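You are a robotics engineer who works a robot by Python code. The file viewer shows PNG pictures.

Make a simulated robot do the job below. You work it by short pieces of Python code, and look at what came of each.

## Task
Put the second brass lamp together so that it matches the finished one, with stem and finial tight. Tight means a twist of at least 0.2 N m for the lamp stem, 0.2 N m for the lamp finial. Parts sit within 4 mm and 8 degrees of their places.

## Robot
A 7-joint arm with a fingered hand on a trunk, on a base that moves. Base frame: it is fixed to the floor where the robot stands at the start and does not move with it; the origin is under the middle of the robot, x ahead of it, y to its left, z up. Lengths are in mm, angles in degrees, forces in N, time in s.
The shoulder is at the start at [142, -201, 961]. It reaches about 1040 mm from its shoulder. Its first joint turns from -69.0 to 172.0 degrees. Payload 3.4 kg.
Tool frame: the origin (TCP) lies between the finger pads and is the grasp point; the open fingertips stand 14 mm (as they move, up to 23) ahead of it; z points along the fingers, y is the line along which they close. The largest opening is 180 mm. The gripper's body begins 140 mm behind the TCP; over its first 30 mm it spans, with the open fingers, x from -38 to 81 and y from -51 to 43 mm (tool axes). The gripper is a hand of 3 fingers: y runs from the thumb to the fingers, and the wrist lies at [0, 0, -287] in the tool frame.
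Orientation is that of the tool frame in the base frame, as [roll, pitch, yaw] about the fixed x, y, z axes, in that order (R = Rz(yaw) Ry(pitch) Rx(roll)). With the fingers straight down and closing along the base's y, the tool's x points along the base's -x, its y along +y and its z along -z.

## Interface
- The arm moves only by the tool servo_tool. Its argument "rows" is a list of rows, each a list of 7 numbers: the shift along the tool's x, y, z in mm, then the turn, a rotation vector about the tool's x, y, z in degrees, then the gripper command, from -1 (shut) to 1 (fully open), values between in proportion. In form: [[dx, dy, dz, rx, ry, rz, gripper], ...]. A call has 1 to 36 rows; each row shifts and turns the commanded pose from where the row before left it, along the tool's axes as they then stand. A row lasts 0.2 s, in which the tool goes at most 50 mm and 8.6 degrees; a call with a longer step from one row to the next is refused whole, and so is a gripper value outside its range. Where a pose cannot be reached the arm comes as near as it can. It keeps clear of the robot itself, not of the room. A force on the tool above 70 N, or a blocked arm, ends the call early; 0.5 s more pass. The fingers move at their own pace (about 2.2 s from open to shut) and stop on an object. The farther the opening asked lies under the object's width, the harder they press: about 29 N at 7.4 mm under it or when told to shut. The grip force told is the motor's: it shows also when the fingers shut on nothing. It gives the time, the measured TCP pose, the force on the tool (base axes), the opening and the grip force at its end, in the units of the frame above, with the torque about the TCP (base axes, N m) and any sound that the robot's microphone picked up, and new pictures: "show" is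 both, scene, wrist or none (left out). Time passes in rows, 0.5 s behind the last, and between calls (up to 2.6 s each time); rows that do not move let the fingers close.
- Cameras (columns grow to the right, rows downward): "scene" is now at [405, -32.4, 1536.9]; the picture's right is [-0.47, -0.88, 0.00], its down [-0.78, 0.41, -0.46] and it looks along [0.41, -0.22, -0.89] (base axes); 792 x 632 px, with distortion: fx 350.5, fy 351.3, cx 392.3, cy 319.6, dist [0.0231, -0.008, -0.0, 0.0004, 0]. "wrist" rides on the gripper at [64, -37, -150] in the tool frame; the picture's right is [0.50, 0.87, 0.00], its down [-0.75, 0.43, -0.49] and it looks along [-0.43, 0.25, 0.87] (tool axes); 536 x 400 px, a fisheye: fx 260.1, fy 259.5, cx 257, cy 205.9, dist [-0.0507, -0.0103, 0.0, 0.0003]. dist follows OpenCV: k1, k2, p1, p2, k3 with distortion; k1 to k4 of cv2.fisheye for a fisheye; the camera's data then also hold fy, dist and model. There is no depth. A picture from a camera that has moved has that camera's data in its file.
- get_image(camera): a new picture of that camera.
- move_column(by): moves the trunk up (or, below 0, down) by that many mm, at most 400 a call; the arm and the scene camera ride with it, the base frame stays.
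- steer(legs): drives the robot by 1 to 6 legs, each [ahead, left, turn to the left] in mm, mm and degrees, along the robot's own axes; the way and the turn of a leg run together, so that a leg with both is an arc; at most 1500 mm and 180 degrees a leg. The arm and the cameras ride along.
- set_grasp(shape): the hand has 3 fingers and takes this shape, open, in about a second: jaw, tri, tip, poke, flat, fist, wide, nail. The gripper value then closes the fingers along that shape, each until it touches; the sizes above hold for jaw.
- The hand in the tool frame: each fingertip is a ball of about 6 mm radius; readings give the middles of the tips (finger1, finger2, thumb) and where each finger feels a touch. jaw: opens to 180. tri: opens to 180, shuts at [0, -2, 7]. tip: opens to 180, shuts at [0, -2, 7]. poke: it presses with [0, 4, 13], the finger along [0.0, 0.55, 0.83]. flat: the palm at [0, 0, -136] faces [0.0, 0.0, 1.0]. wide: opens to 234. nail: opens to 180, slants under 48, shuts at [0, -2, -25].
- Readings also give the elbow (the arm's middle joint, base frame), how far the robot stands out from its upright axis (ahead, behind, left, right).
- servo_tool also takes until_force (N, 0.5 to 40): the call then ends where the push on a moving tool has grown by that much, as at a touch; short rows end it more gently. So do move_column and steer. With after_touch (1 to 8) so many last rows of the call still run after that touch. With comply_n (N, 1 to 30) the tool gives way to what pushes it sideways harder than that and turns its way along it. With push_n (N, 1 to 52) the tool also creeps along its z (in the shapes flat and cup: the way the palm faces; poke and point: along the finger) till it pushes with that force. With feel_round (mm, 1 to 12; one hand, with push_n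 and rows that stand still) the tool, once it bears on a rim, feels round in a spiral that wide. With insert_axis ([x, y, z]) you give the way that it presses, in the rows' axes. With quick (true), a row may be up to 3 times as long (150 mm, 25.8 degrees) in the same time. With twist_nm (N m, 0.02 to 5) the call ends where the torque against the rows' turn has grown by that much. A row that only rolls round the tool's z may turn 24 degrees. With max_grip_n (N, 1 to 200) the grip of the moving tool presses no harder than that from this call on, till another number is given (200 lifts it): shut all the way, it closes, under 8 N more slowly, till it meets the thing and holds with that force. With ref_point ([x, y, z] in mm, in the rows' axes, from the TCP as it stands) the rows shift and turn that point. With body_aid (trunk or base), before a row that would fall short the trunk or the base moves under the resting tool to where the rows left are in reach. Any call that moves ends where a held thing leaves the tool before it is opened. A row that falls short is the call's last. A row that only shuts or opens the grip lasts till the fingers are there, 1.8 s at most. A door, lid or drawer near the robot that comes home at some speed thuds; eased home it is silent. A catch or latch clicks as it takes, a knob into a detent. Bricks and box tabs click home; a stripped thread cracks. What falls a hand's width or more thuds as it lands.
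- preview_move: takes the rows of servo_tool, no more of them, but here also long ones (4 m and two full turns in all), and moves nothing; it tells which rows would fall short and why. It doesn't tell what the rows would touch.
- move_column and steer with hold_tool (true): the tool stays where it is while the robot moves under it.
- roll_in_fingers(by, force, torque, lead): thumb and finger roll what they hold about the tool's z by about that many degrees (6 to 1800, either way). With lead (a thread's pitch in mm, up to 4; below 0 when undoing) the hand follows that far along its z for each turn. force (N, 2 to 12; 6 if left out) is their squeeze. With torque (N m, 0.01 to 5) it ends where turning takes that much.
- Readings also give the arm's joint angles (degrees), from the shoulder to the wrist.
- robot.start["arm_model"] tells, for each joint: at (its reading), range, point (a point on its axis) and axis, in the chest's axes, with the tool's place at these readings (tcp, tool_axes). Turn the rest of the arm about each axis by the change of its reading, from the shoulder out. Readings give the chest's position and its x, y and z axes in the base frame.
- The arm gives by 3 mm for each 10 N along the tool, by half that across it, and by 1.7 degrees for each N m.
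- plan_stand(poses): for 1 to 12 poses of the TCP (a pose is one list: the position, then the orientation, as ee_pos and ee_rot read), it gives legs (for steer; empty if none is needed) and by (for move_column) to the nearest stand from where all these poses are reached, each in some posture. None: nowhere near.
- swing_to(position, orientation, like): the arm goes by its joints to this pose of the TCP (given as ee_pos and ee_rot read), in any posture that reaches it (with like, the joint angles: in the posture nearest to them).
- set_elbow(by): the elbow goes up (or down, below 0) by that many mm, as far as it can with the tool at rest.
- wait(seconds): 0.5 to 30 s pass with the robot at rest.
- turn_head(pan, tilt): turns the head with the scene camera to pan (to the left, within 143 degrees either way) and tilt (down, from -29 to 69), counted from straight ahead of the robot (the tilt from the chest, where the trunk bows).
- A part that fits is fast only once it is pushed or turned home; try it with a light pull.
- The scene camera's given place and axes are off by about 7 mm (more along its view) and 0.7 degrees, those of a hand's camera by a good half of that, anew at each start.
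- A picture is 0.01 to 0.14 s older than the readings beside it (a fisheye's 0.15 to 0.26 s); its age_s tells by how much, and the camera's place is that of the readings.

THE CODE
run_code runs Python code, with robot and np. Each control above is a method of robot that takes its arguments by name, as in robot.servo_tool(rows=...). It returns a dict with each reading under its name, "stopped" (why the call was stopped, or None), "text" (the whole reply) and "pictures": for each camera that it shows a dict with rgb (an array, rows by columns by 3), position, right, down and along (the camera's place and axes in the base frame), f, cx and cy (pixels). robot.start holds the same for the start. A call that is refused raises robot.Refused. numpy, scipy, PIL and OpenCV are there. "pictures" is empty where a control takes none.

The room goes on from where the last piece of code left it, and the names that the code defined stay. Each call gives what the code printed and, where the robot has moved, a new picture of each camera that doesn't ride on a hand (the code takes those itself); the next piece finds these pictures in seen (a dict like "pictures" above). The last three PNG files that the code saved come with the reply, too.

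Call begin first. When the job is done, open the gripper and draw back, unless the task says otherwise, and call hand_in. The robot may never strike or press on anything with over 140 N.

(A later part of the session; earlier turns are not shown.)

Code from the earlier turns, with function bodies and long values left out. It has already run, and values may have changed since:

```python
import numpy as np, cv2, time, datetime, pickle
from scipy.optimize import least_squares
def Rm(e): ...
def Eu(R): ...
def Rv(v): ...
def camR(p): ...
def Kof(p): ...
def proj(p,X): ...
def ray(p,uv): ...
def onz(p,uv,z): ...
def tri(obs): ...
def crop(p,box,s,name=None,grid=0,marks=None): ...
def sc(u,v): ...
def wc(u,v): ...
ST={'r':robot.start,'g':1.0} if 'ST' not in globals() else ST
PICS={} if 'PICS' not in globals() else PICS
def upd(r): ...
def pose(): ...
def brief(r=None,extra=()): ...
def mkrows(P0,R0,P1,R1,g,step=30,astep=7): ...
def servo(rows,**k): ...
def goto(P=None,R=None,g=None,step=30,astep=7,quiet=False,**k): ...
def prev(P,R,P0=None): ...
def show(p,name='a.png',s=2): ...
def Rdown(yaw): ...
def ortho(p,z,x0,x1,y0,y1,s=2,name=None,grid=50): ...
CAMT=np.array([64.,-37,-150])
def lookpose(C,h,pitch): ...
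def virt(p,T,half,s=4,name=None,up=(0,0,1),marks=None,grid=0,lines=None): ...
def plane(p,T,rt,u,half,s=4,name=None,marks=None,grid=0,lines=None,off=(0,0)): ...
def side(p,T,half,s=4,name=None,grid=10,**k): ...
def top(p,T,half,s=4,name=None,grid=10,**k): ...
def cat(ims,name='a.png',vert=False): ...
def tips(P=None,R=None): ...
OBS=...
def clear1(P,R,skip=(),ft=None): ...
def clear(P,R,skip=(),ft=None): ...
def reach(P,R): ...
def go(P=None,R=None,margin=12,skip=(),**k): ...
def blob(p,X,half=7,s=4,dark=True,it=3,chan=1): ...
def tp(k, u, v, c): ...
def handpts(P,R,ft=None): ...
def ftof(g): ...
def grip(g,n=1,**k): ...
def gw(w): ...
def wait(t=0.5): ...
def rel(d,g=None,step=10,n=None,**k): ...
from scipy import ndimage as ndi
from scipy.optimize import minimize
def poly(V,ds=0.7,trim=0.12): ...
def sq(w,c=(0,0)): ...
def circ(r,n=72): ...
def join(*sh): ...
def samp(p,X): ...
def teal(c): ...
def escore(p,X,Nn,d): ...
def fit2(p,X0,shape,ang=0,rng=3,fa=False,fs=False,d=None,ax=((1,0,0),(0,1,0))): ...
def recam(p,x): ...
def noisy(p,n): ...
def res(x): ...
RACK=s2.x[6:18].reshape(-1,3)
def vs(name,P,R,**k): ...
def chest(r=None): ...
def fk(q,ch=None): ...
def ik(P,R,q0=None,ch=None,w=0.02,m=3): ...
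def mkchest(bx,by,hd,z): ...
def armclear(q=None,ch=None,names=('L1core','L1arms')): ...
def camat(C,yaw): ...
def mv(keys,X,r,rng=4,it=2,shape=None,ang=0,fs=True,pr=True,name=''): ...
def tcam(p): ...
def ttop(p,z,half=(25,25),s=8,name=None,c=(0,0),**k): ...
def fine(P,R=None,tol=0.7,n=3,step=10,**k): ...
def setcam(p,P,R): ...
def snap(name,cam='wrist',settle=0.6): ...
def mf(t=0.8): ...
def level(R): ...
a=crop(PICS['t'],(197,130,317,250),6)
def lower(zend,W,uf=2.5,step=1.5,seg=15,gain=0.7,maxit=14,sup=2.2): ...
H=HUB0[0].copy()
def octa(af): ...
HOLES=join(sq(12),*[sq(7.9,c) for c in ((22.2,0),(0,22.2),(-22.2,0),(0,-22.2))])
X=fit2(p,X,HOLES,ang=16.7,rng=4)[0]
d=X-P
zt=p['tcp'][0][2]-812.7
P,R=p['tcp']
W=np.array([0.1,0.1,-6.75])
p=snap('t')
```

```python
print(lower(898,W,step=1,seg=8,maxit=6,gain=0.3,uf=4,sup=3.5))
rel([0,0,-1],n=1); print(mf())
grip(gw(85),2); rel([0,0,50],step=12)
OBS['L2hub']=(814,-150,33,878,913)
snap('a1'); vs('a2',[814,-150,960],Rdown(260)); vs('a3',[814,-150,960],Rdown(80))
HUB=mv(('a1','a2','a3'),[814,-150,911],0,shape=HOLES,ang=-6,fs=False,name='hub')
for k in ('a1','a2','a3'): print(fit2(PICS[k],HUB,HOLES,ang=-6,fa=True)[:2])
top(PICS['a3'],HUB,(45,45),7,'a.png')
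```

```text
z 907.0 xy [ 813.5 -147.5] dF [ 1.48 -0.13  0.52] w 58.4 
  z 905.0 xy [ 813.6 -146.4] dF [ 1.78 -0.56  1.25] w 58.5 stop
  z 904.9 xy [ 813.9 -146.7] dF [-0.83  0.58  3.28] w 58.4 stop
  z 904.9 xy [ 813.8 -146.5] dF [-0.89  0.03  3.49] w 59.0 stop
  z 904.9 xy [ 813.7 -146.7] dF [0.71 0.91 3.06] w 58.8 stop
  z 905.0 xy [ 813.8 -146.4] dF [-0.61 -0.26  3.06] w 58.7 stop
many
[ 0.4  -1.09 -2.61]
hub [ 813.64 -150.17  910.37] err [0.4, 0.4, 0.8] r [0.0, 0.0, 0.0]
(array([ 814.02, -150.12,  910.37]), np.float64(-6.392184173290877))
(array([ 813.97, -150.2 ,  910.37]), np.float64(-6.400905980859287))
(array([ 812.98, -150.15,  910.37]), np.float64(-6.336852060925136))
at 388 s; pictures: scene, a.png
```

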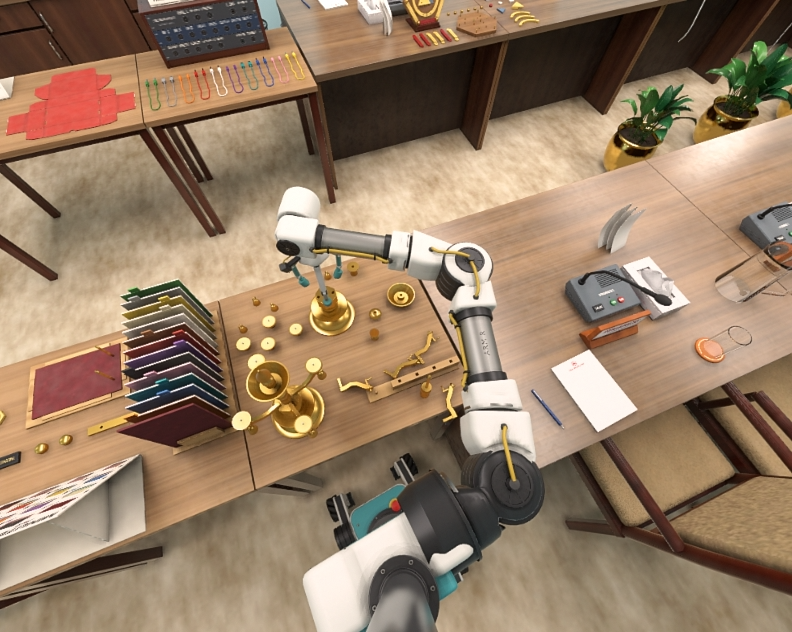

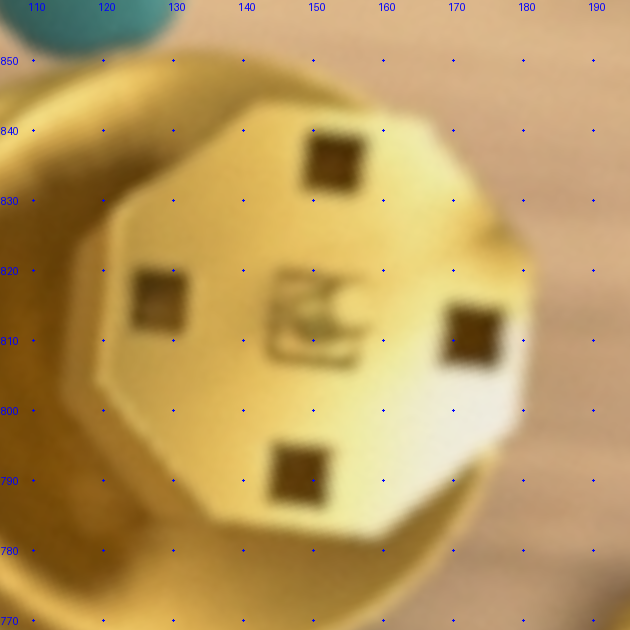

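```python
go([760,-250,975],Rdown(120),quiet=True)
r=upd(robot.steer(legs=[[-100,0,0]]))
go([600,-345,900],Rdown(120),quiet=True,g=gw(120))
vs('e1',[590,-350,835],Rdown(130),margin=5)
vs('e2',[600,-345,845],Rdown(20),margin=5)
vs('e3',[590,-345,840],Rdown(235),margin=5)
a=[top(PICS[k],[572,-360,790],(62,50),7,grid=10) for k in ('e1','e2','e3')]
cat(a[:2],'a.png'); a[2].save('b.png')
```

```text
Traceback (most recent call last):
  File "code49", line 6, in <module>
    vs('e2',[600,-345,845],Rdown(20),margin=5)
    ~~^^^^^^^^^^^^^^^^^^^^^^^^^^^^^^^^^^^^^^^^
Exception: too close (-2.0, 'rackC')
at 396 s; pictures: scene
```

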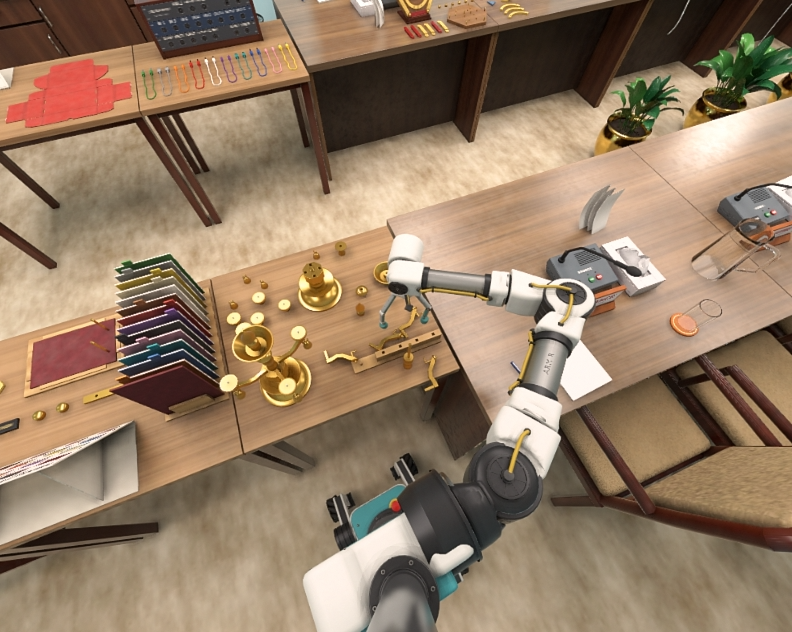

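```python
for k in ('rackA','rackB','rackC','rackD'): del OBS[k]
ru=(RACK[3]-RACK[0]); ru/=np.linalg.norm(ru)
for i,t in enumerate(np.arange(-14,182,8)):
    c=RACK[0]+ru*t; OBS['rack%d'%i]=(c[0],c[1],11.5,770,822)
OBS['peg']=(516,-160,4,770,805)
vs('e2',[600,-345,848],Rdown(20),margin=5)
go([600,-345,848],Rdown(130),margin=5,quiet=True)
vs('e3',[590,-350,845],Rdown(235),margin=5)
a=[top(PICS[k],[572,-365,790],(55,50),6.5,grid=10) for k in ('e1','e2','e3')]
cat(a[:2],'a.png'); a[2].save('b.png')
```

```text
at 408 s; pictures: scene, a.png, b.png
```

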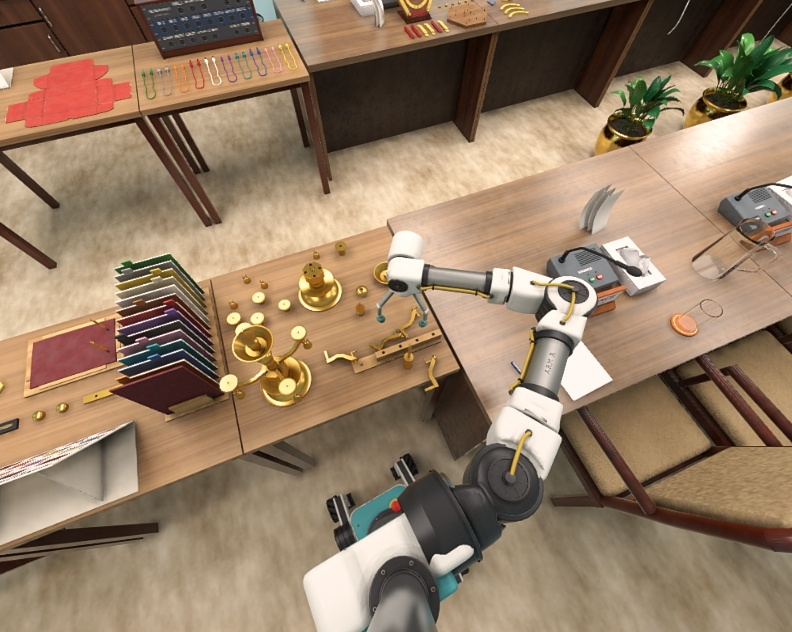

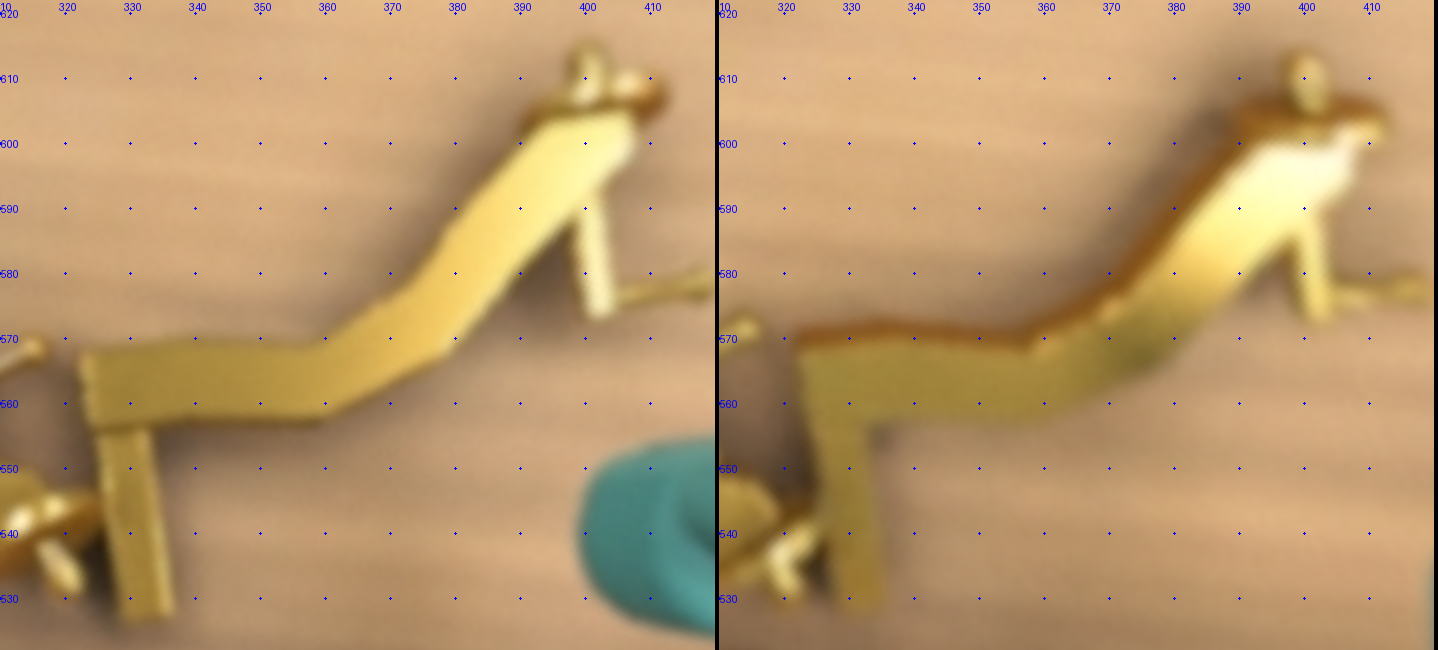

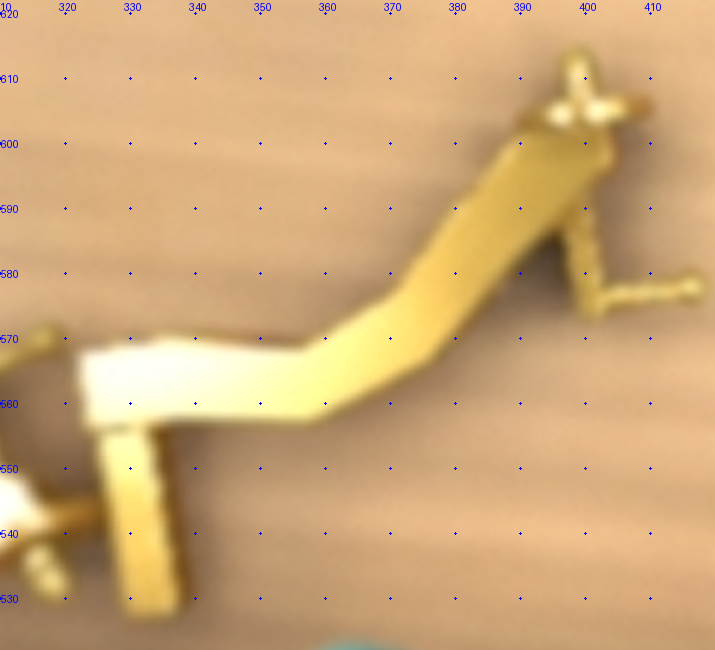

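```python
helpers13=r'''
def armsegs(sh):
    """edges (a,b,outward normal in u,v, half thickness)"""
    T=np.array(sh['top']); B=np.array(sh['bot']); h=sh['t']/2; w=sh['w']/2; L=sh['L']; S=[]
    def add(a,b,h):
        a=np.array(a,float); b=np.array(b,float); t=(b-a)/np.linalg.norm(b-a); S.append((a,b,np.array([t[1],-t[0]]),h))
    for i in range(len(T)-1): add(T[i+1],T[i],h)
    add(T[0],B[0],h); add([w+1,B[1][1]],B[1],h)
    for i in range(1,len(B)-1): add(B[i],B[i+1],h)
    add([-w,-1],[-w,-L],w); add([-w,-L],[w,-L],w); add([w,-L],[w,-2],w)
    return S
def armpts(sh,Rw,Pw,C,ds=1.2):
    c=Rw.T@(C-Pw); sg=np.sign(c[2]); X=[];Tn=[];Wt=[]
    for a,b,n,h in armsegs(sh):
        L=np.linalg.norm(b-a); s=np.linspace(.12,.88,max(3,int(round(L/ds)))); Q=a+np.outer(s,b-a); t=np.r_[(b-a)/L,0]
        v=c-np.r_[(a+b)/2,0]; f=(v[:2]@n)/np.linalg.norm(v); k=1.6 if h!=sh['t']/2 else 1
        wf=np.clip((f-.05)/.15,0,1)
        X.append(np.c_[Q,np.full(len(Q),sg*h)]); Tn.append(np.tile(t,(len(Q),1))); Wt.append(np.full(len(Q),k*(1-.4*wf)))
        X.append(np.c_[Q,np.full(len(Q),-sg*h)]); Tn.append(np.tile(t,(len(Q),1))); Wt.append(np.full(len(Q),k*wf*.8))
    X=np.vstack(X)@Rw.T+Pw; Tn=np.vstack(Tn)@Rw.T
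    N=np.cross(Tn,X-C); N/=np.linalg.norm(N,axis=1)[:,None]
    return X,N,np.concatenate(Wt)
def gscore(p,X,N,Wt,px):
    if '_f' not in p: p['_f']=[ndi.gaussian_filter(p['rgb'][:,:,c].astype(np.float32),.6) for c in range(3)]
    d=(np.linalg.norm(X-p['position'],axis=1)/p['f']*px)[:,None]
    uv=proj(p,np.vstack([X+N*d,X-N*d])); v=np.stack([ndi.map_coordinates(f,[uv[:,1],uv[:,0]],order=1,mode='nearest') for f in p['_f']],1)
    a,b=v[:len(X)],v[len(X):]; bad=teal(a)|teal(b)|(a.sum(1)<25)
    g=np.sqrt(np.linalg.norm(a-b,axis=1)+8); g[bad]=5.5
    return (g*Wt).sum()/Wt.sum()
PIV=np.array([35.,3,0])
def armfit(ps,R0,P0,sh=None,sig=(3,3,3,5,5,5),pxs=(2.2,1.0),lam=0.02):
    sh=sh or ARM; sig=np.array(sig,float); x=np.zeros(6)
    def ps_(x): R=R0@Rv(x[3:]); return R,P0+R0@(PIV+x[:3])-R@PIV
    for px in pxs:
        def f(x):
            R,P=ps_(x); return -np.mean([gscore(p,*armpts(sh,R,P,p['position']),px) for p in ps])+lam*((x/sig)**2).sum()
        for k in range(2):
            st=np.array([.8,.8,.8,2,1.5,1.5])*px/2
            o=minimize(f,x,method='Nelder-Mead',options=dict(initial_simplex=np.vstack([x,x+np.diag(st)]),xatol=.03,fatol=2e-4,maxfev=500)); x=o.x
    return (*ps_(x),-o.fun,x)
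def armdraw(p,R,P,s=6,half=(62,45),sh=None):
    X,N,Wt=armpts(sh or ARM,R,P,p['position'],ds=2); c=P+R@[38,8,0]; sg=np.sign((R.T@(p['position']-P))[2])
    return plane(p,c,R[:,0]*sg,R[:,1],half,s,marks=X[Wt>.2])
def lying(xy,tenon_az,typ,z=785.,tilt=3.5):
    """pose of a lying arm; typ A: its w axis points down"""
    a=np.radians(tenon_az+180); v=np.array([np.cos(a),np.sin(a),0]); w=np.array([0,0,-1. if typ=='A' else 1.]); u=np.cross(v,w)
    R=np.c_[u,v,w]; R=Rv(np.cross(u,[0,0,1])*tilt)@R
    return R,np.array([*xy,z])
'''
open('h13.py','w').write(helpers13); exec(helpers13)
ARM=dict(top=[[-5.3,12.5],[8,12.8],[28.9,8.5],[44.5,15.2],[54.6,26.8],[65.7,36.2]],bot=[[-5.3,.7],[8,.7],[29.3,-2.7],[48.4,4.8],[60.1,17.1],[70,25]],t=9,w=7.3,L=28.2)
R0,P0=lying((556,-329.1),172.5+15,'C')
print(R0)
R0,P0=lying((556,-329.1),187.5,'C')
ps=[PICS[k] for k in ('e1','e2','e3','c3','c9','c2','c7')]
t0=time.time(); Rc,Pc,sc_,x=armfit(ps,R0,P0); print(Pc,Rc,sc_,x,time.time()-t0)
cat([cat([armdraw(p,Rc,Pc,5.5) for p in ps[i:i+2]],None) for i in (0,2)],'a.png',True)
```

```text
[[ 0.13  0.99 -0.01]
 [-0.99  0.13  0.06]
 [ 0.06 -0.    1.  ]]
[ 556.76 -329.52  785.8 ] [[ 0.1   0.99 -0.02]
 [-0.99  0.1   0.11]
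 [ 0.11  0.01  0.99]] 7.4464385428685045 [ 0.6  -0.33  2.39  0.46 -2.63 -1.67] 15.713575839996338
at 408 s; pictures: a.png
```

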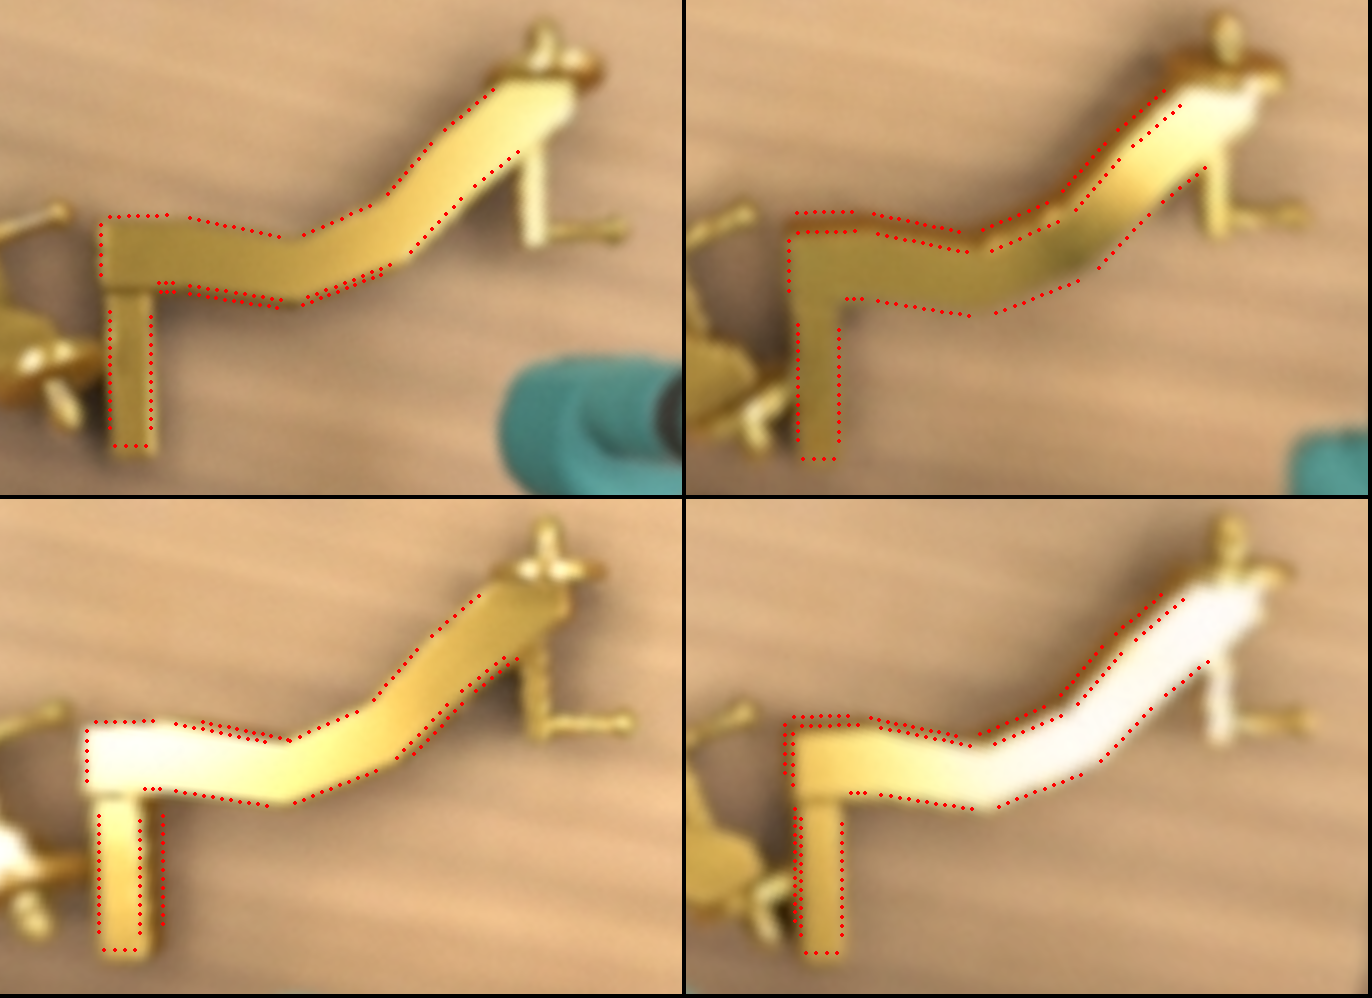

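```python
def shv(sh): return np.r_[np.ravel(sh['top']),np.ravel(sh['bot']),sh['t'],sh['w'],sh['L']]
def vsh(v): return dict(top=v[:12].reshape(6,2).tolist(),bot=v[12:24].reshape(6,2).tolist(),t=v[24],w=v[25],L=v[26])
def sc1(p,sh,R,P,o=(0,0)): return gscore(p,*armpts(sh,R,P+[o[0],o[1],0],p['position']),.9)
offs=np.zeros((len(ps),2)); v=shv(ARM); v0=v.copy(); R_,P_=Rc.copy(),Pc.copy()
def nm(f,x,st,mx=300):
    x=np.array(x,float); return minimize(f,x,method='Nelder-Mead',options=dict(initial_simplex=np.vstack([x,x+np.diag(st)]),xatol=.02,fatol=1e-4,maxfev=mx)).x
t0=time.time()
for it in range(4):
    for i,p in enumerate(ps): offs[i]=nm(lambda o:-sc1(p,vsh(v),R_,P_,o)+.02*(o**2).sum(),offs[i],[.4,.4],60)
    tot=lambda sh,R,P:np.mean([sc1(p,sh,R,P,o) for p,o in zip(ps,offs)])
    # turn of the bar against the tenon, with the pose
    def app(x):
        w=v.copy(); a=np.radians(x[6]); M=np.array([[np.cos(a),np.sin(a)],[-np.sin(a),np.cos(a)]]); w[:24]=(v[:24].reshape(-1,2)@M+[x[7],0]).ravel()
        return w,R_@Rv(x[3:6]-[0,0,x[6]]),P_+R_@(x[:3]-[x[7],0,0])
    x=nm(lambda x:-tot(vsh(app(x)[0]),*app(x)[1:]),np.zeros(8),[.3,.3,.5,1,.7,.5,1,.3],250); v,R_,P_=app(x)
    for idx in [[2*j,2*j+1] for j in range(12)]+[[24],[25],[26]]:
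        def f(y):
            w=v.copy(); w[idx]=y; return -tot(vsh(w),R_,P_)+.003*((y-v[idx])**2).sum()
        v[idx]=nm(f,v[idx],[.4]*len(idx),20)
    print(it,tot(vsh(v),R_,P_),x[6:],time.time()-t0)
ARM=vsh(v); print(v); print(P_,R_,offs)
cat([cat([armdraw(p,R_,P_+[*o,0],5.5) for p,o in zip(ps[i:i+2],offs[i:i+2])],None) for i in (0,2)],'a.png',True)
```

```text
0 7.4553680983961375 [-2.62  0.8 ] 17.732292890548706
1 7.495003634027215 [ 0.42 -0.02] 34.12676477432251
2 7.538191019792216 [-0.01  0.01] 49.71646499633789
3 7.564490444820888 [ 0.07 -0.04] 63.21785545349121
[-4.51 12.04  9.27 12.39 30.91  7.55 46.31 14.31 57.04 25.07 67.68 34.07 -4.88  1.05  8.97  0.27 30.67 -2.81 49.68  3.66 61.97 14.22 71.78 22.13  4.51  7.8
 29.  ]
[ 556.63 -328.86  785.9 ] [[ 0.14  0.99 -0.06]
 [-0.98  0.15  0.09]
 [ 0.1   0.04  0.99]] [[-0.03 -0.14]
 [ 0.22  0.15]
 [-0.16  0.28]
 [-0.86 -0.38]
 [ 0.46  0.19]
 [-0.27  0.21]
 [ 0.08 -0.3 ]]
at 408 s; pictures: a.png
```

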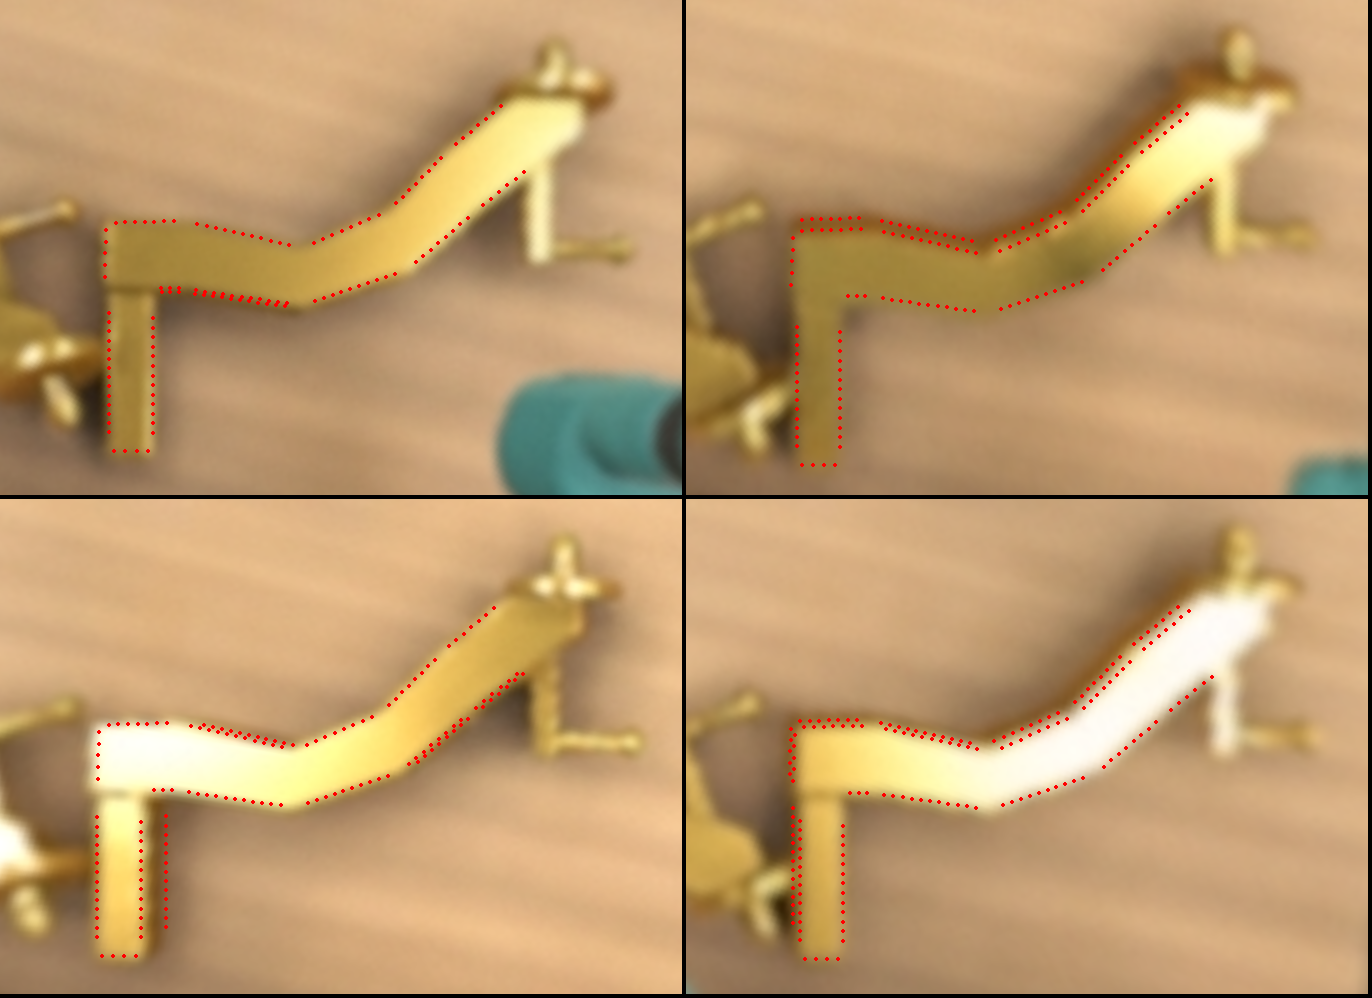

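```python
ARM['t']=8.5; ARM['w']=7.4
helpers14=r'''
def sdist(q):
    V=np.vstack([ARM['top'],np.array(ARM['bot'])[::-1]]); best=1e9
    for a,b in zip(V,np.roll(V,-1,0)):
        t=np.clip((q-a)@(b-a)/((b-a)@(b-a)),0,1); best=min(best,np.linalg.norm(q-a-t*(b-a)))
    return best
def graspuv(u,up,rb=4.5):
    def f(x):
        v,r,al=x; return [sdist(np.array([u,v])+r*np.array([np.cos(a),np.sin(a)]))-rb for a in np.radians(al+(90 if up else -90)+np.array([0,120,240]))]
    return least_squares(f,[3 if up else 9,14,17]).x
def toolinarm(typ,up,u):
    """tool pose in the arm's frame"""
    v,r,al=graspuv(u,up); a=np.radians(al); th=np.array([-np.sin(a),np.cos(a),0])*(1 if up else -1)
    z=np.array([0,0,1. if typ=='A' else -1.]); y=-th
    return np.c_[np.cross(y,z),y,z],np.array([u,v,0])-7*z
def seat(az):
    a=np.radians(az); u=np.array([np.cos(a),np.sin(a),0]); v=np.array([0,0,1.])
    return np.c_[u,v,np.cross(u,v)],HUB+22.2*u
'''
open('h14.py','w').write(helpers14); exec(helpers14)
HUB=np.array([813.7,-150.2,911.0]); HY=-6.4
for u in (36,38,40,42): print(u,graspuv(u,True),graspuv(u,False))
for typ,up,az in (('A',True,173.6),('A',False,173.6),('C',False,-6.4),('C',True,-6.4),('C',False,-96.4),('C',True,-96.4)):
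    Rt,Pt=toolinarm(typ,up,40); Ra,Pa=seat(az); R=Ra@Rt; P=Pa+Ra@Pt
    print(typ,up,az,P,R[:,2],'cam',P+R@CAMT)
    for bx,cz in ((33,1000),(33,1100),(133,1000),(133,1100),(133,1190)):
        best=min((ik(P,R,q0=[110,45,-95,80,140,-70,j7],ch=mkchest(bx,-30,0,cz)) for j7 in (-120,0,120)),key=lambda a:a[1]+.001*abs(a[0][6]))
        print('    ',bx,cz,best[0].round(0),round(best[1],1))
```

```text
36 [ 1.59 12.17 14.  ] [10.37 15.29 15.  ]
38 [ 1.97 12.55 16.74] [10.95 15.17 18.79]
40 [ 2.53 12.78 19.51] [11.54 15.11 22.63]
42 [ 3.59 12.59 22.04] [ 7.55 11.21  0.7 ]
A True 173.6 [ 751.11 -150.22  913.53] [0.11 0.99 0.  ] cam [ 806.62 -307.39  927.03]
     33 1000 [ 87.  58. -58.  86. 161. -61. 122.] 0.0
     33 1100 [ 75.  47. -62.  66. 161. -69. 110.] 0.0
     133 1000 [ 69.  70. -41. 108. 161. -54. 124.] 0.0
     133 1100 [ 61.  61. -53.  92. 161. -59. 112.] 0.0
     133 1190 [ 54.  50. -60.  71. 161. -68. 102.] 0.0
A False 173.6 [ 751.11 -150.22  922.54] [0.11 0.99 0.  ] cam [ 661.54 -291.12  913.01]
     33 1000 [ 88.  59. -58.  87. 161. -61. -54.] 0.0
     33 1100 [ 75.  48. -62.  67. 161. -69. -66.] 0.0
     133 1000 [ 46.  49.  -2. 113. 132. -67. -28.] 0.0
     133 1100 [ 62.  61. -53.  92. 161. -59. -64.] 0.0
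     133 1190 [ 55.  50. -59.  72. 161. -67. -74.] 0.0
C False -6.4 [ 874.73 -164.09  922.54] [0.11 0.99 0.  ] cam [ 813.45 -308.16  863.77]
     33 1000 [ 102.   37.  -67.   44.  161.  -80. -106.] 0.0
     33 1100 [  82.   16.    2.   20.   92.  -95. -110.] 16.8
     133 1000 [  91.   56.  -59.   79.  161.  -65. -100.] 0.0
     133 1100 [  78.   44.  -63.   57.  161.  -74. -112.] 0.0
     133 1190 [  65.   17.    1.   20.   96.  -98. -118.] 5.7
C True -6.4 [ 874.73 -164.09  913.53] [0.11 0.99 0.  ] cam [ 905.68 -318.5   969.78]
     33 1000 [101.  37. -67.  43. 161. -80.  77.] 0.0
     33 1100 [ 81.  16.   2.  20.  92. -95.  72.] 17.8
     133 1000 [ 90.  56. -59.  79. 161. -65.  82.] 0.0
     133 1100 [ 78.  44. -64.  56. 161. -75.  70.] 0.0
     133 1190 [ 65.  17.   2.  20.  94. -98.  65.] 7.3
C False -96.4 [ 799.81 -211.23  922.54] [ 0.99 -0.11  0.  ] cam [ 655.74 -149.95  863.77]
     33 1000 [ 92.  53. -92. 128. -21. -82.  74.] 0.0
     33 1100 [  82.   49. -105.  112.  -28.  -77.   89.] 0.0
     133 1000 [ 34.  21. -35. 141. -38. -73.  21.] 3.5
     133 1100 [  80.   54. -110.  127.  -34.  -88.   87.] 0.0
     133 1190 [  56.   50.  -82.  123.  149.   79. -108.] 0.0
C True -96.4 [ 799.81 -211.23  913.53] [ 0.99 -0.11  0.  ] cam [ 645.4  -242.18  969.78]
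     33 1000 [ 105.   53. -109.  128.  -19.  -84.  -93.] 0.0
     33 1100 [ 57.  47. -57. 120. 159.  70.  57.] 0.0
     133 1000 [  37.   30.  -40.  141.  -38.  -76. -147.] 1.4
     133 1100 [ 39.  49. -45. 138. 155.  75.  50.] 0.0
     133 1190 [ 36.  47. -60. 122. 145.  70.  65.] 0.0
at 408 s; pictures: none, as the robot has not moved
```

```python
Rc,Pc,sc_,x=armfit([PICS[k] for k in ('e1','e2','e3')],R_,P_-[0,0,1.5],sig=(2,2,1.5,2,1.5,2),pxs=(1.0,)); print(Pc,Rc,x)
Rt,Pt=toolinarm('C',False,38); Rg=Rc@Rt; Pg=Pc+Rc@Pt; print(Pg,Eu(Rg))
go([580,-360,860],pose()[1],quiet=True,g=gw(34))
go(Pg+[0,0,45],Rg,quiet=True); print(ST['r']['joint angles'])
p=vs('t',Pg+[0,0,20],Rg,margin=5)
R1,P1,sc_,x=armfit([p],Rc,Pc,sig=(2,2,.5,1,1,2),pxs=(1.0,)); print(x,p['tcp'][0])
cat([armdraw(p,R1,P1,6),crop(p,(157,60,357,260),3)],'a.png')
```

```text
[ 556.54 -328.66  785.51] [[ 0.15  0.99 -0.04]
 [-0.99  0.15  0.06]
 [ 0.07  0.03  1.  ]] [-0.13  0.05 -0.11 -0.5   2.    0.12]
[ 572.6  -364.12  795.42] [179.46   4.27 117.23]
[87.1, 65.4, -90.6, 118.3, 79.1, -86.2, 26.7]
[-0.17 -0.46  0.18  0.6   0.42 -0.3 ] [ 574.06 -363.8   815.22]
at 415 s; pictures: scene, a.png
```

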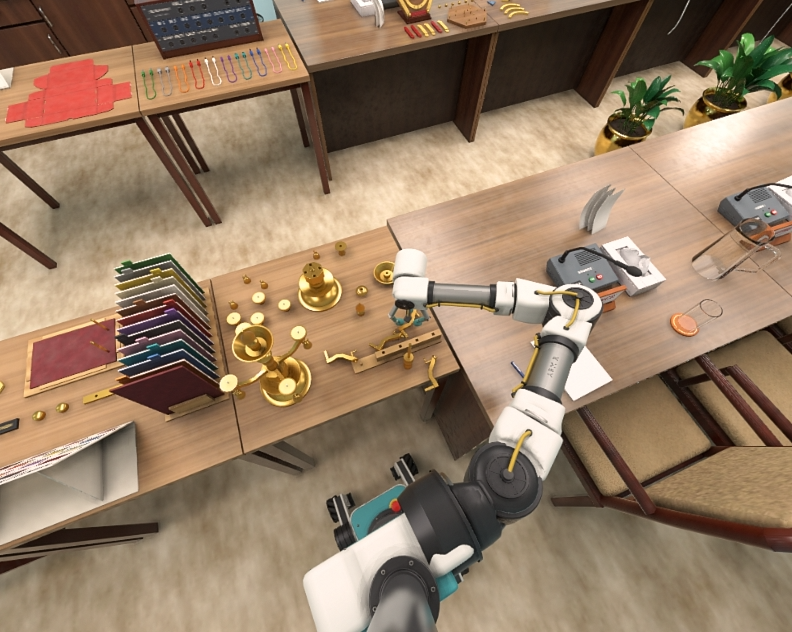

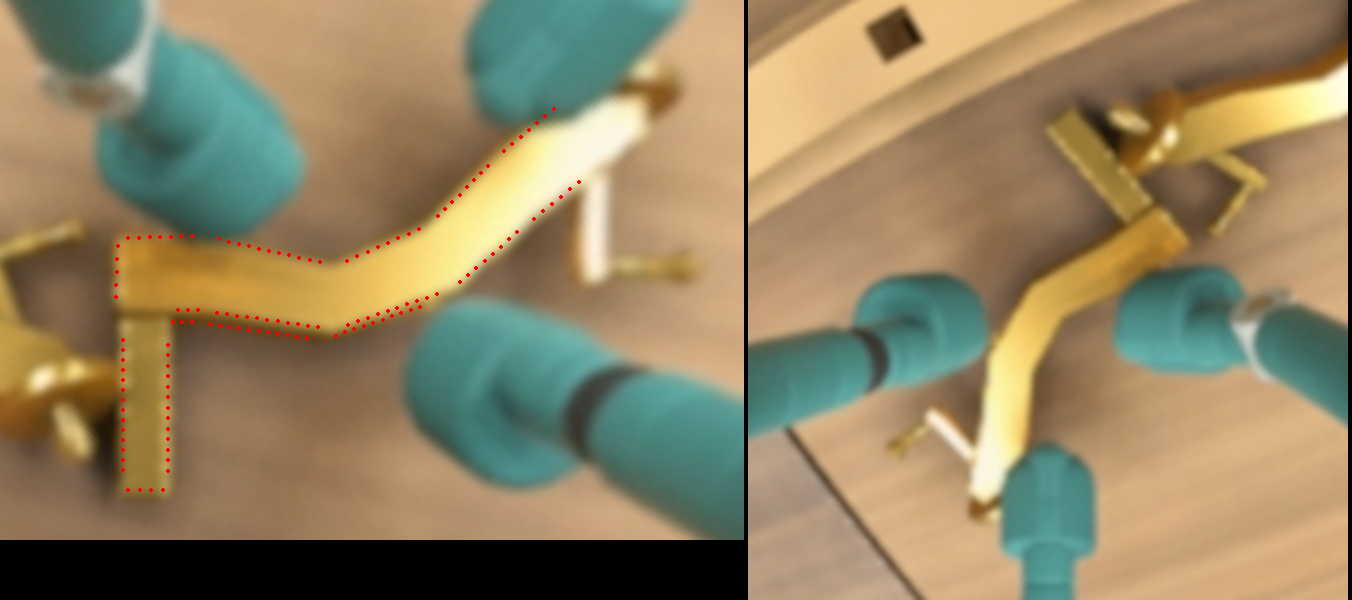

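```python
P,R=p['tcp']; Pg=P1+R1@Pt; d=Pg-P; print(d)
rel([d[0],d[1],-10],n=3)
r=rel([0,0,-14],step=1,until_force=1.5); brief(extra=('touch',))
rel([0,0,0.7],n=1)
p=snap('g0'); P,R=p['tcp']; print(P,mf())
R2,P2,sc_,x=armfit([p],R1,P1,sig=(2,2,.5,1,1,2),pxs=(1.0,)); print(x,'tcp in arm',R2.T@(P-P2),'want',Pt)
grip(-1,1,max_grip_n=20); grip(-1,3); brief(extra=('touch','fingertips'))
p1=snap('g1')
rel([0,0,15],step=3); print(mf()); p2=snap('g2'); brief(extra=('touch','fingertips'))
cat([crop(q,(177,60,357,260),2.6) for q in (p,p1,p2)],'a.png')
```

```text
[ -2.03  -0.31 -19.58]
t 416.9 pos [570.8, -363.5, 805.1] rot [179.7, 4.1, 117.6] F [0.1, -0.1, 0.3] T [0.03, -0.01, -0.02] w 33.2 gf 0.1 STOP: stopped in row 4: the force on the tool changed by as much as was asked; the commanded pose now lies on the row's line, as far along as the tool got ('touch', [[23.6, 8.1, 11.6], None, None])
[ 570.83 -363.55  804.96] [ 0.33 -0.2  -0.17]
[-0.17 -2.66  0.07  0.09  0.51  1.24] tcp in arm [38.08 12.86 16.33] want [38.   10.95  7.  ]
t 421.5 pos [571.8, -363.7, 805.9] rot [179.7, 4.1, 117.5] F [-0.1, 0.7, 0.8] T [-0.03, 0.03, 0.03] w 6.0 gf 15.8   ('touch', [None, None, [1.7, -12.4, 12.9]]) ('fingertips', [[3.3, 2.1, 7.9], [-4.0, 3.5, 7.4], [0.1, -12.6, 6.5]])
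[-0.09 -0.19 -1.34]
t 425.0 pos [571.2, -362.9, 821.1] rot [179.7, 4.1, 117.5] F [-0.1, -0.2, -0.6] T [0.0, 0.01, 0.02] w 6.4 gf 19.8   ('touch', [None, None, [0.9, -12.2, 13.3]]) ('fingertips', [[2.9, 3.2, 8.7], [-4.0, 3.5, 7.4], [-0.3, -10.9, 5.7]])
at 425 s; pictures: scene, a.png
```

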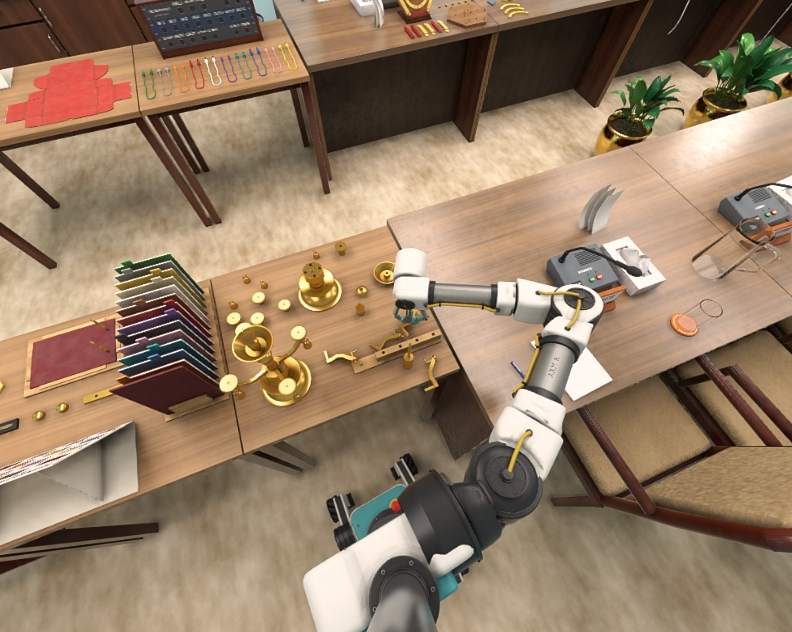

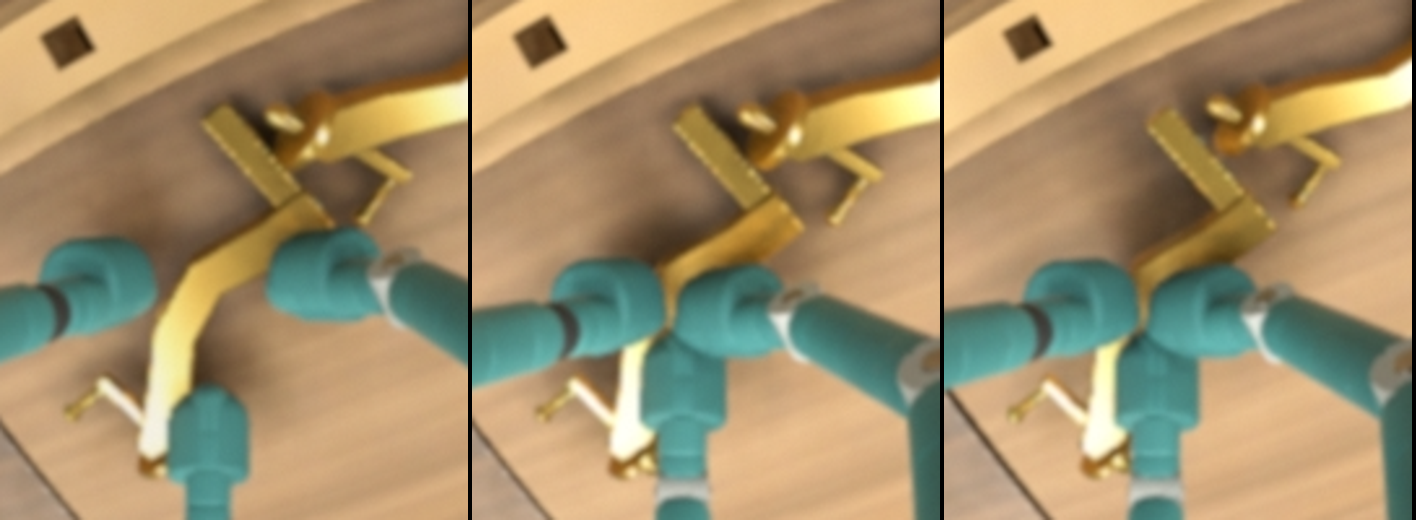

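```python
r=rel([0,0,-16],step=2,until_force=2); brief(extra=('touch','fingertips'))
grip(gw(28),3); rel([0,0,12],step=4); p=snap('t'); brief(extra=('touch','fingertips'))
R1,P1,sc_,x=armfit([p],R1,P1,sig=(2,2,.5,1,1,3)); print(x,p['tcp'][0],sc_)
cat([armdraw(p,R1,P1,6),crop(p,(157,60,357,260),3)],'a.png')
```

```text
t 426.9 pos [572.4, -364.8, 805.3] rot [179.7, 4.1, 117.5] F [-0.7, 0.3, -0.7] T [0.02, -0.02, 0.01] w 6.4 gf 19.9   ('touch', [None, None, [-0.3, -11.8, 13.7]]) ('fingertips', [[2.9, 3.2, 8.7], [-4.0, 3.5, 7.4], [-0.3, -10.9, 5.7]])
t 429.9 pos [571.6, -363.8, 816.6] rot [179.8, 4.2, 117.4] F [-0.8, 0.6, 0.9] T [0.02, 0.03, -0.01] w 27.7 gf 0.0   ('touch', None) ('fingertips', [[18.2, 9.9, 6.8], [-17.7, 9.7, 7.5], [0.4, -21.0, 6.4]])
[ 0.68 -0.3   0.15  0.55  0.71  0.91] [ 572.28 -363.65  816.28] 8.075148864241843
at 430 s; pictures: scene, a.png
```

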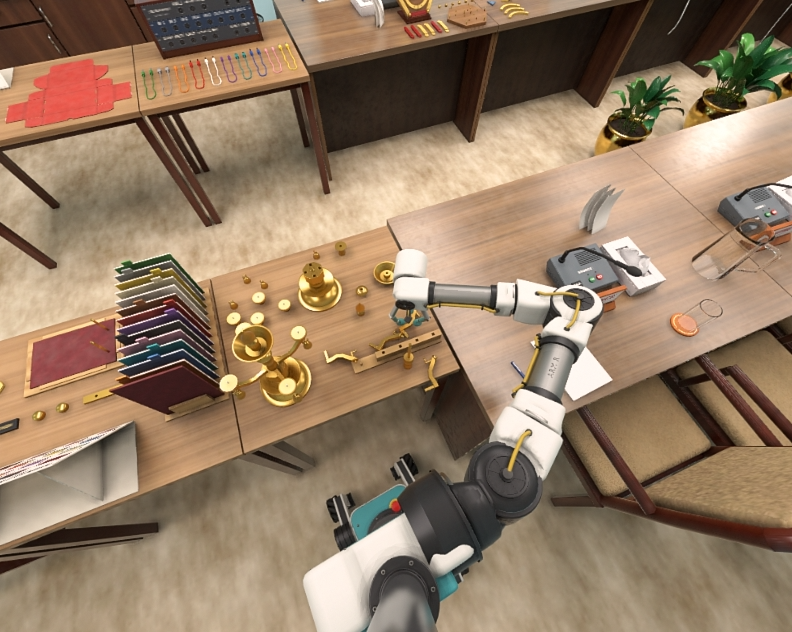

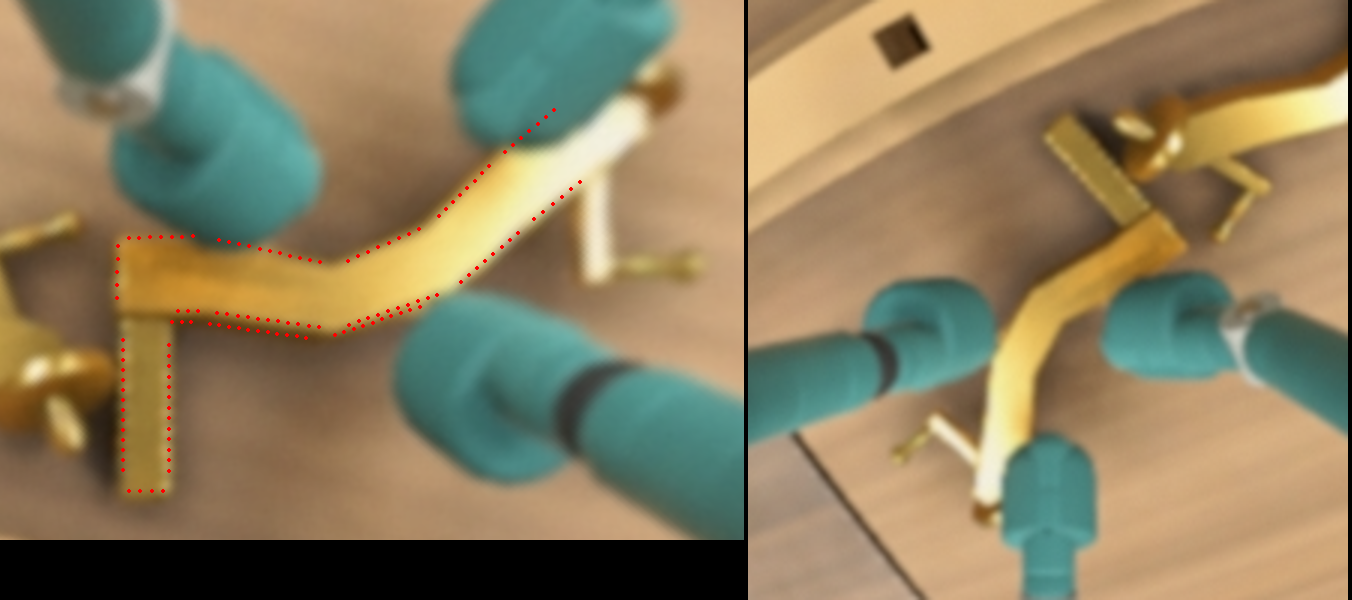

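```python
helpers15=r'''
def tipclear(Rt,Pt,off,r):
    return [round(float(sdist((Pt+Rt@[r*np.cos(a),off+r*np.sin(a),7])[:2])),1) for a in np.radians([30,150,270])]
def pickarm(R1,P1,Rt,Pt,rg,off,ro=29,force=22,zmax=799):
    """hand hovers about 20 mm over the grip pose"""
    p=snap('t'); P,R=p['tcp']; R1,P1,sc_,x=armfit([p],R1,P1,sig=(2,2,.5,1,1,2),pxs=(1.0,))
    Rg=R1@Rt; d=P1+R1@Pt+Rg[:,1]*off-P; print('fit',x,'d',d,'clear',tipclear(Rt,Pt,off,ro))
    rel([d[0],d[1],0],g=gw(2*(ro-6.5)),n=2); rel([0,0,d[2]+9],n=3)
    r=rel([0,0,-13],step=1,until_force=1.8); brief(extra=('touch',))
    if pose()[0][2]>zmax: print('stopped high'); return None
    rel([0,0,0.8],n=1)
    p=snap('g0'); P,R=p['tcp']; R2,P2,sc_,x=armfit([p],R1,P1,sig=(2,2,.5,1,1,2),pxs=(1.0,)); print('tcp in arm',R2.T@(P-P2),'want',Pt)
    d=P2+R2@Pt-P; d[2]=0
    for s in (1,2,3):
        r_=ro+(rg+2-ro)*s/3
        servo([[*(R.T@d/3),0,0,0,gw(2*(r_-6.5))]])
    grip(-1,1,max_grip_n=force); grip(-1,3); brief(extra=('touch','fingertips'))
    p1=snap('g1'); P,R=p1['tcp']
    return R.T@R2,R.T@(P2-P)
'''
open('h15.py','w').write(helpers15); exec(helpers15)
print([ (o,tipclear(Rt,Pt,o,29)) for o in (5,6,7,8)])
res_=pickarm(R1,P1,Rt,Pt,15.2,7)
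if res_:
    rel([0,0,15],step=3); print(mf()); p2=snap('g2'); brief(extra=('touch','fingertips'))
    cat([crop(PICS[k],(177,60,357,260),2.6) for k in ('g0','g1','g2')],'a.png')
```

```text
[(5, [9.0, 10.5, 13.3]), (6, [9.9, 11.4, 12.3]), (7, [10.9, 12.4, 11.3]), (8, [11.8, 13.3, 10.3])]
fit [-0.04  0.04  0.18  0.65  0.6  -0.19] d [  5.64   1.98 -19.8 ] clear [10.9, 12.4, 11.3]
t 435.6 pos [576.3, -361.5, 797.3] rot [179.7, 4.2, 117.6] F [0.6, 0.7, 0.9] T [0.05, 0.02, 0.02] w 43.8 gf 0.1 STOP: stopped in row 13: the force on the tool changed by as much as was asked; the commanded pose now lies on the row's line, as far along as the tool got ('touch', [[27.6, 10.6, 14.6], None, None])
tcp in arm [35.49 17.66  7.77] want [38.   10.95  7.  ]
t 440.6 pos [570.2, -365.2, 796.7] rot [179.7, 4.2, 117.5] F [0.7, -0.7, -0.7] T [0.0, -0.02, 0.01] w 18.5 gf 21.6   ('touch', [None, None, [0.6, -9.5, 4.9]]) ('fingertips', [[3.6, 6.0, 4.0], [-2.2, 6.6, 3.9], [-0.5, -12.1, 4.6]])
[ 0.3   0.04 -1.1 ]
t 444.1 pos [571.0, -365.5, 811.0] rot [179.7, 4.2, 117.5] F [0.1, 0.5, -0.8] T [0.01, 0.0, 0.05] w 18.5 gf 22.4   ('touch', [None, None, [0.0, -8.1, 5.4]]) ('fingertips', [[3.6, 6.0, 4.0], [-2.2, 6.6, 3.9], [-0.5, -12.1, 4.6]])
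at 444 s; pictures: scene, a.png
```

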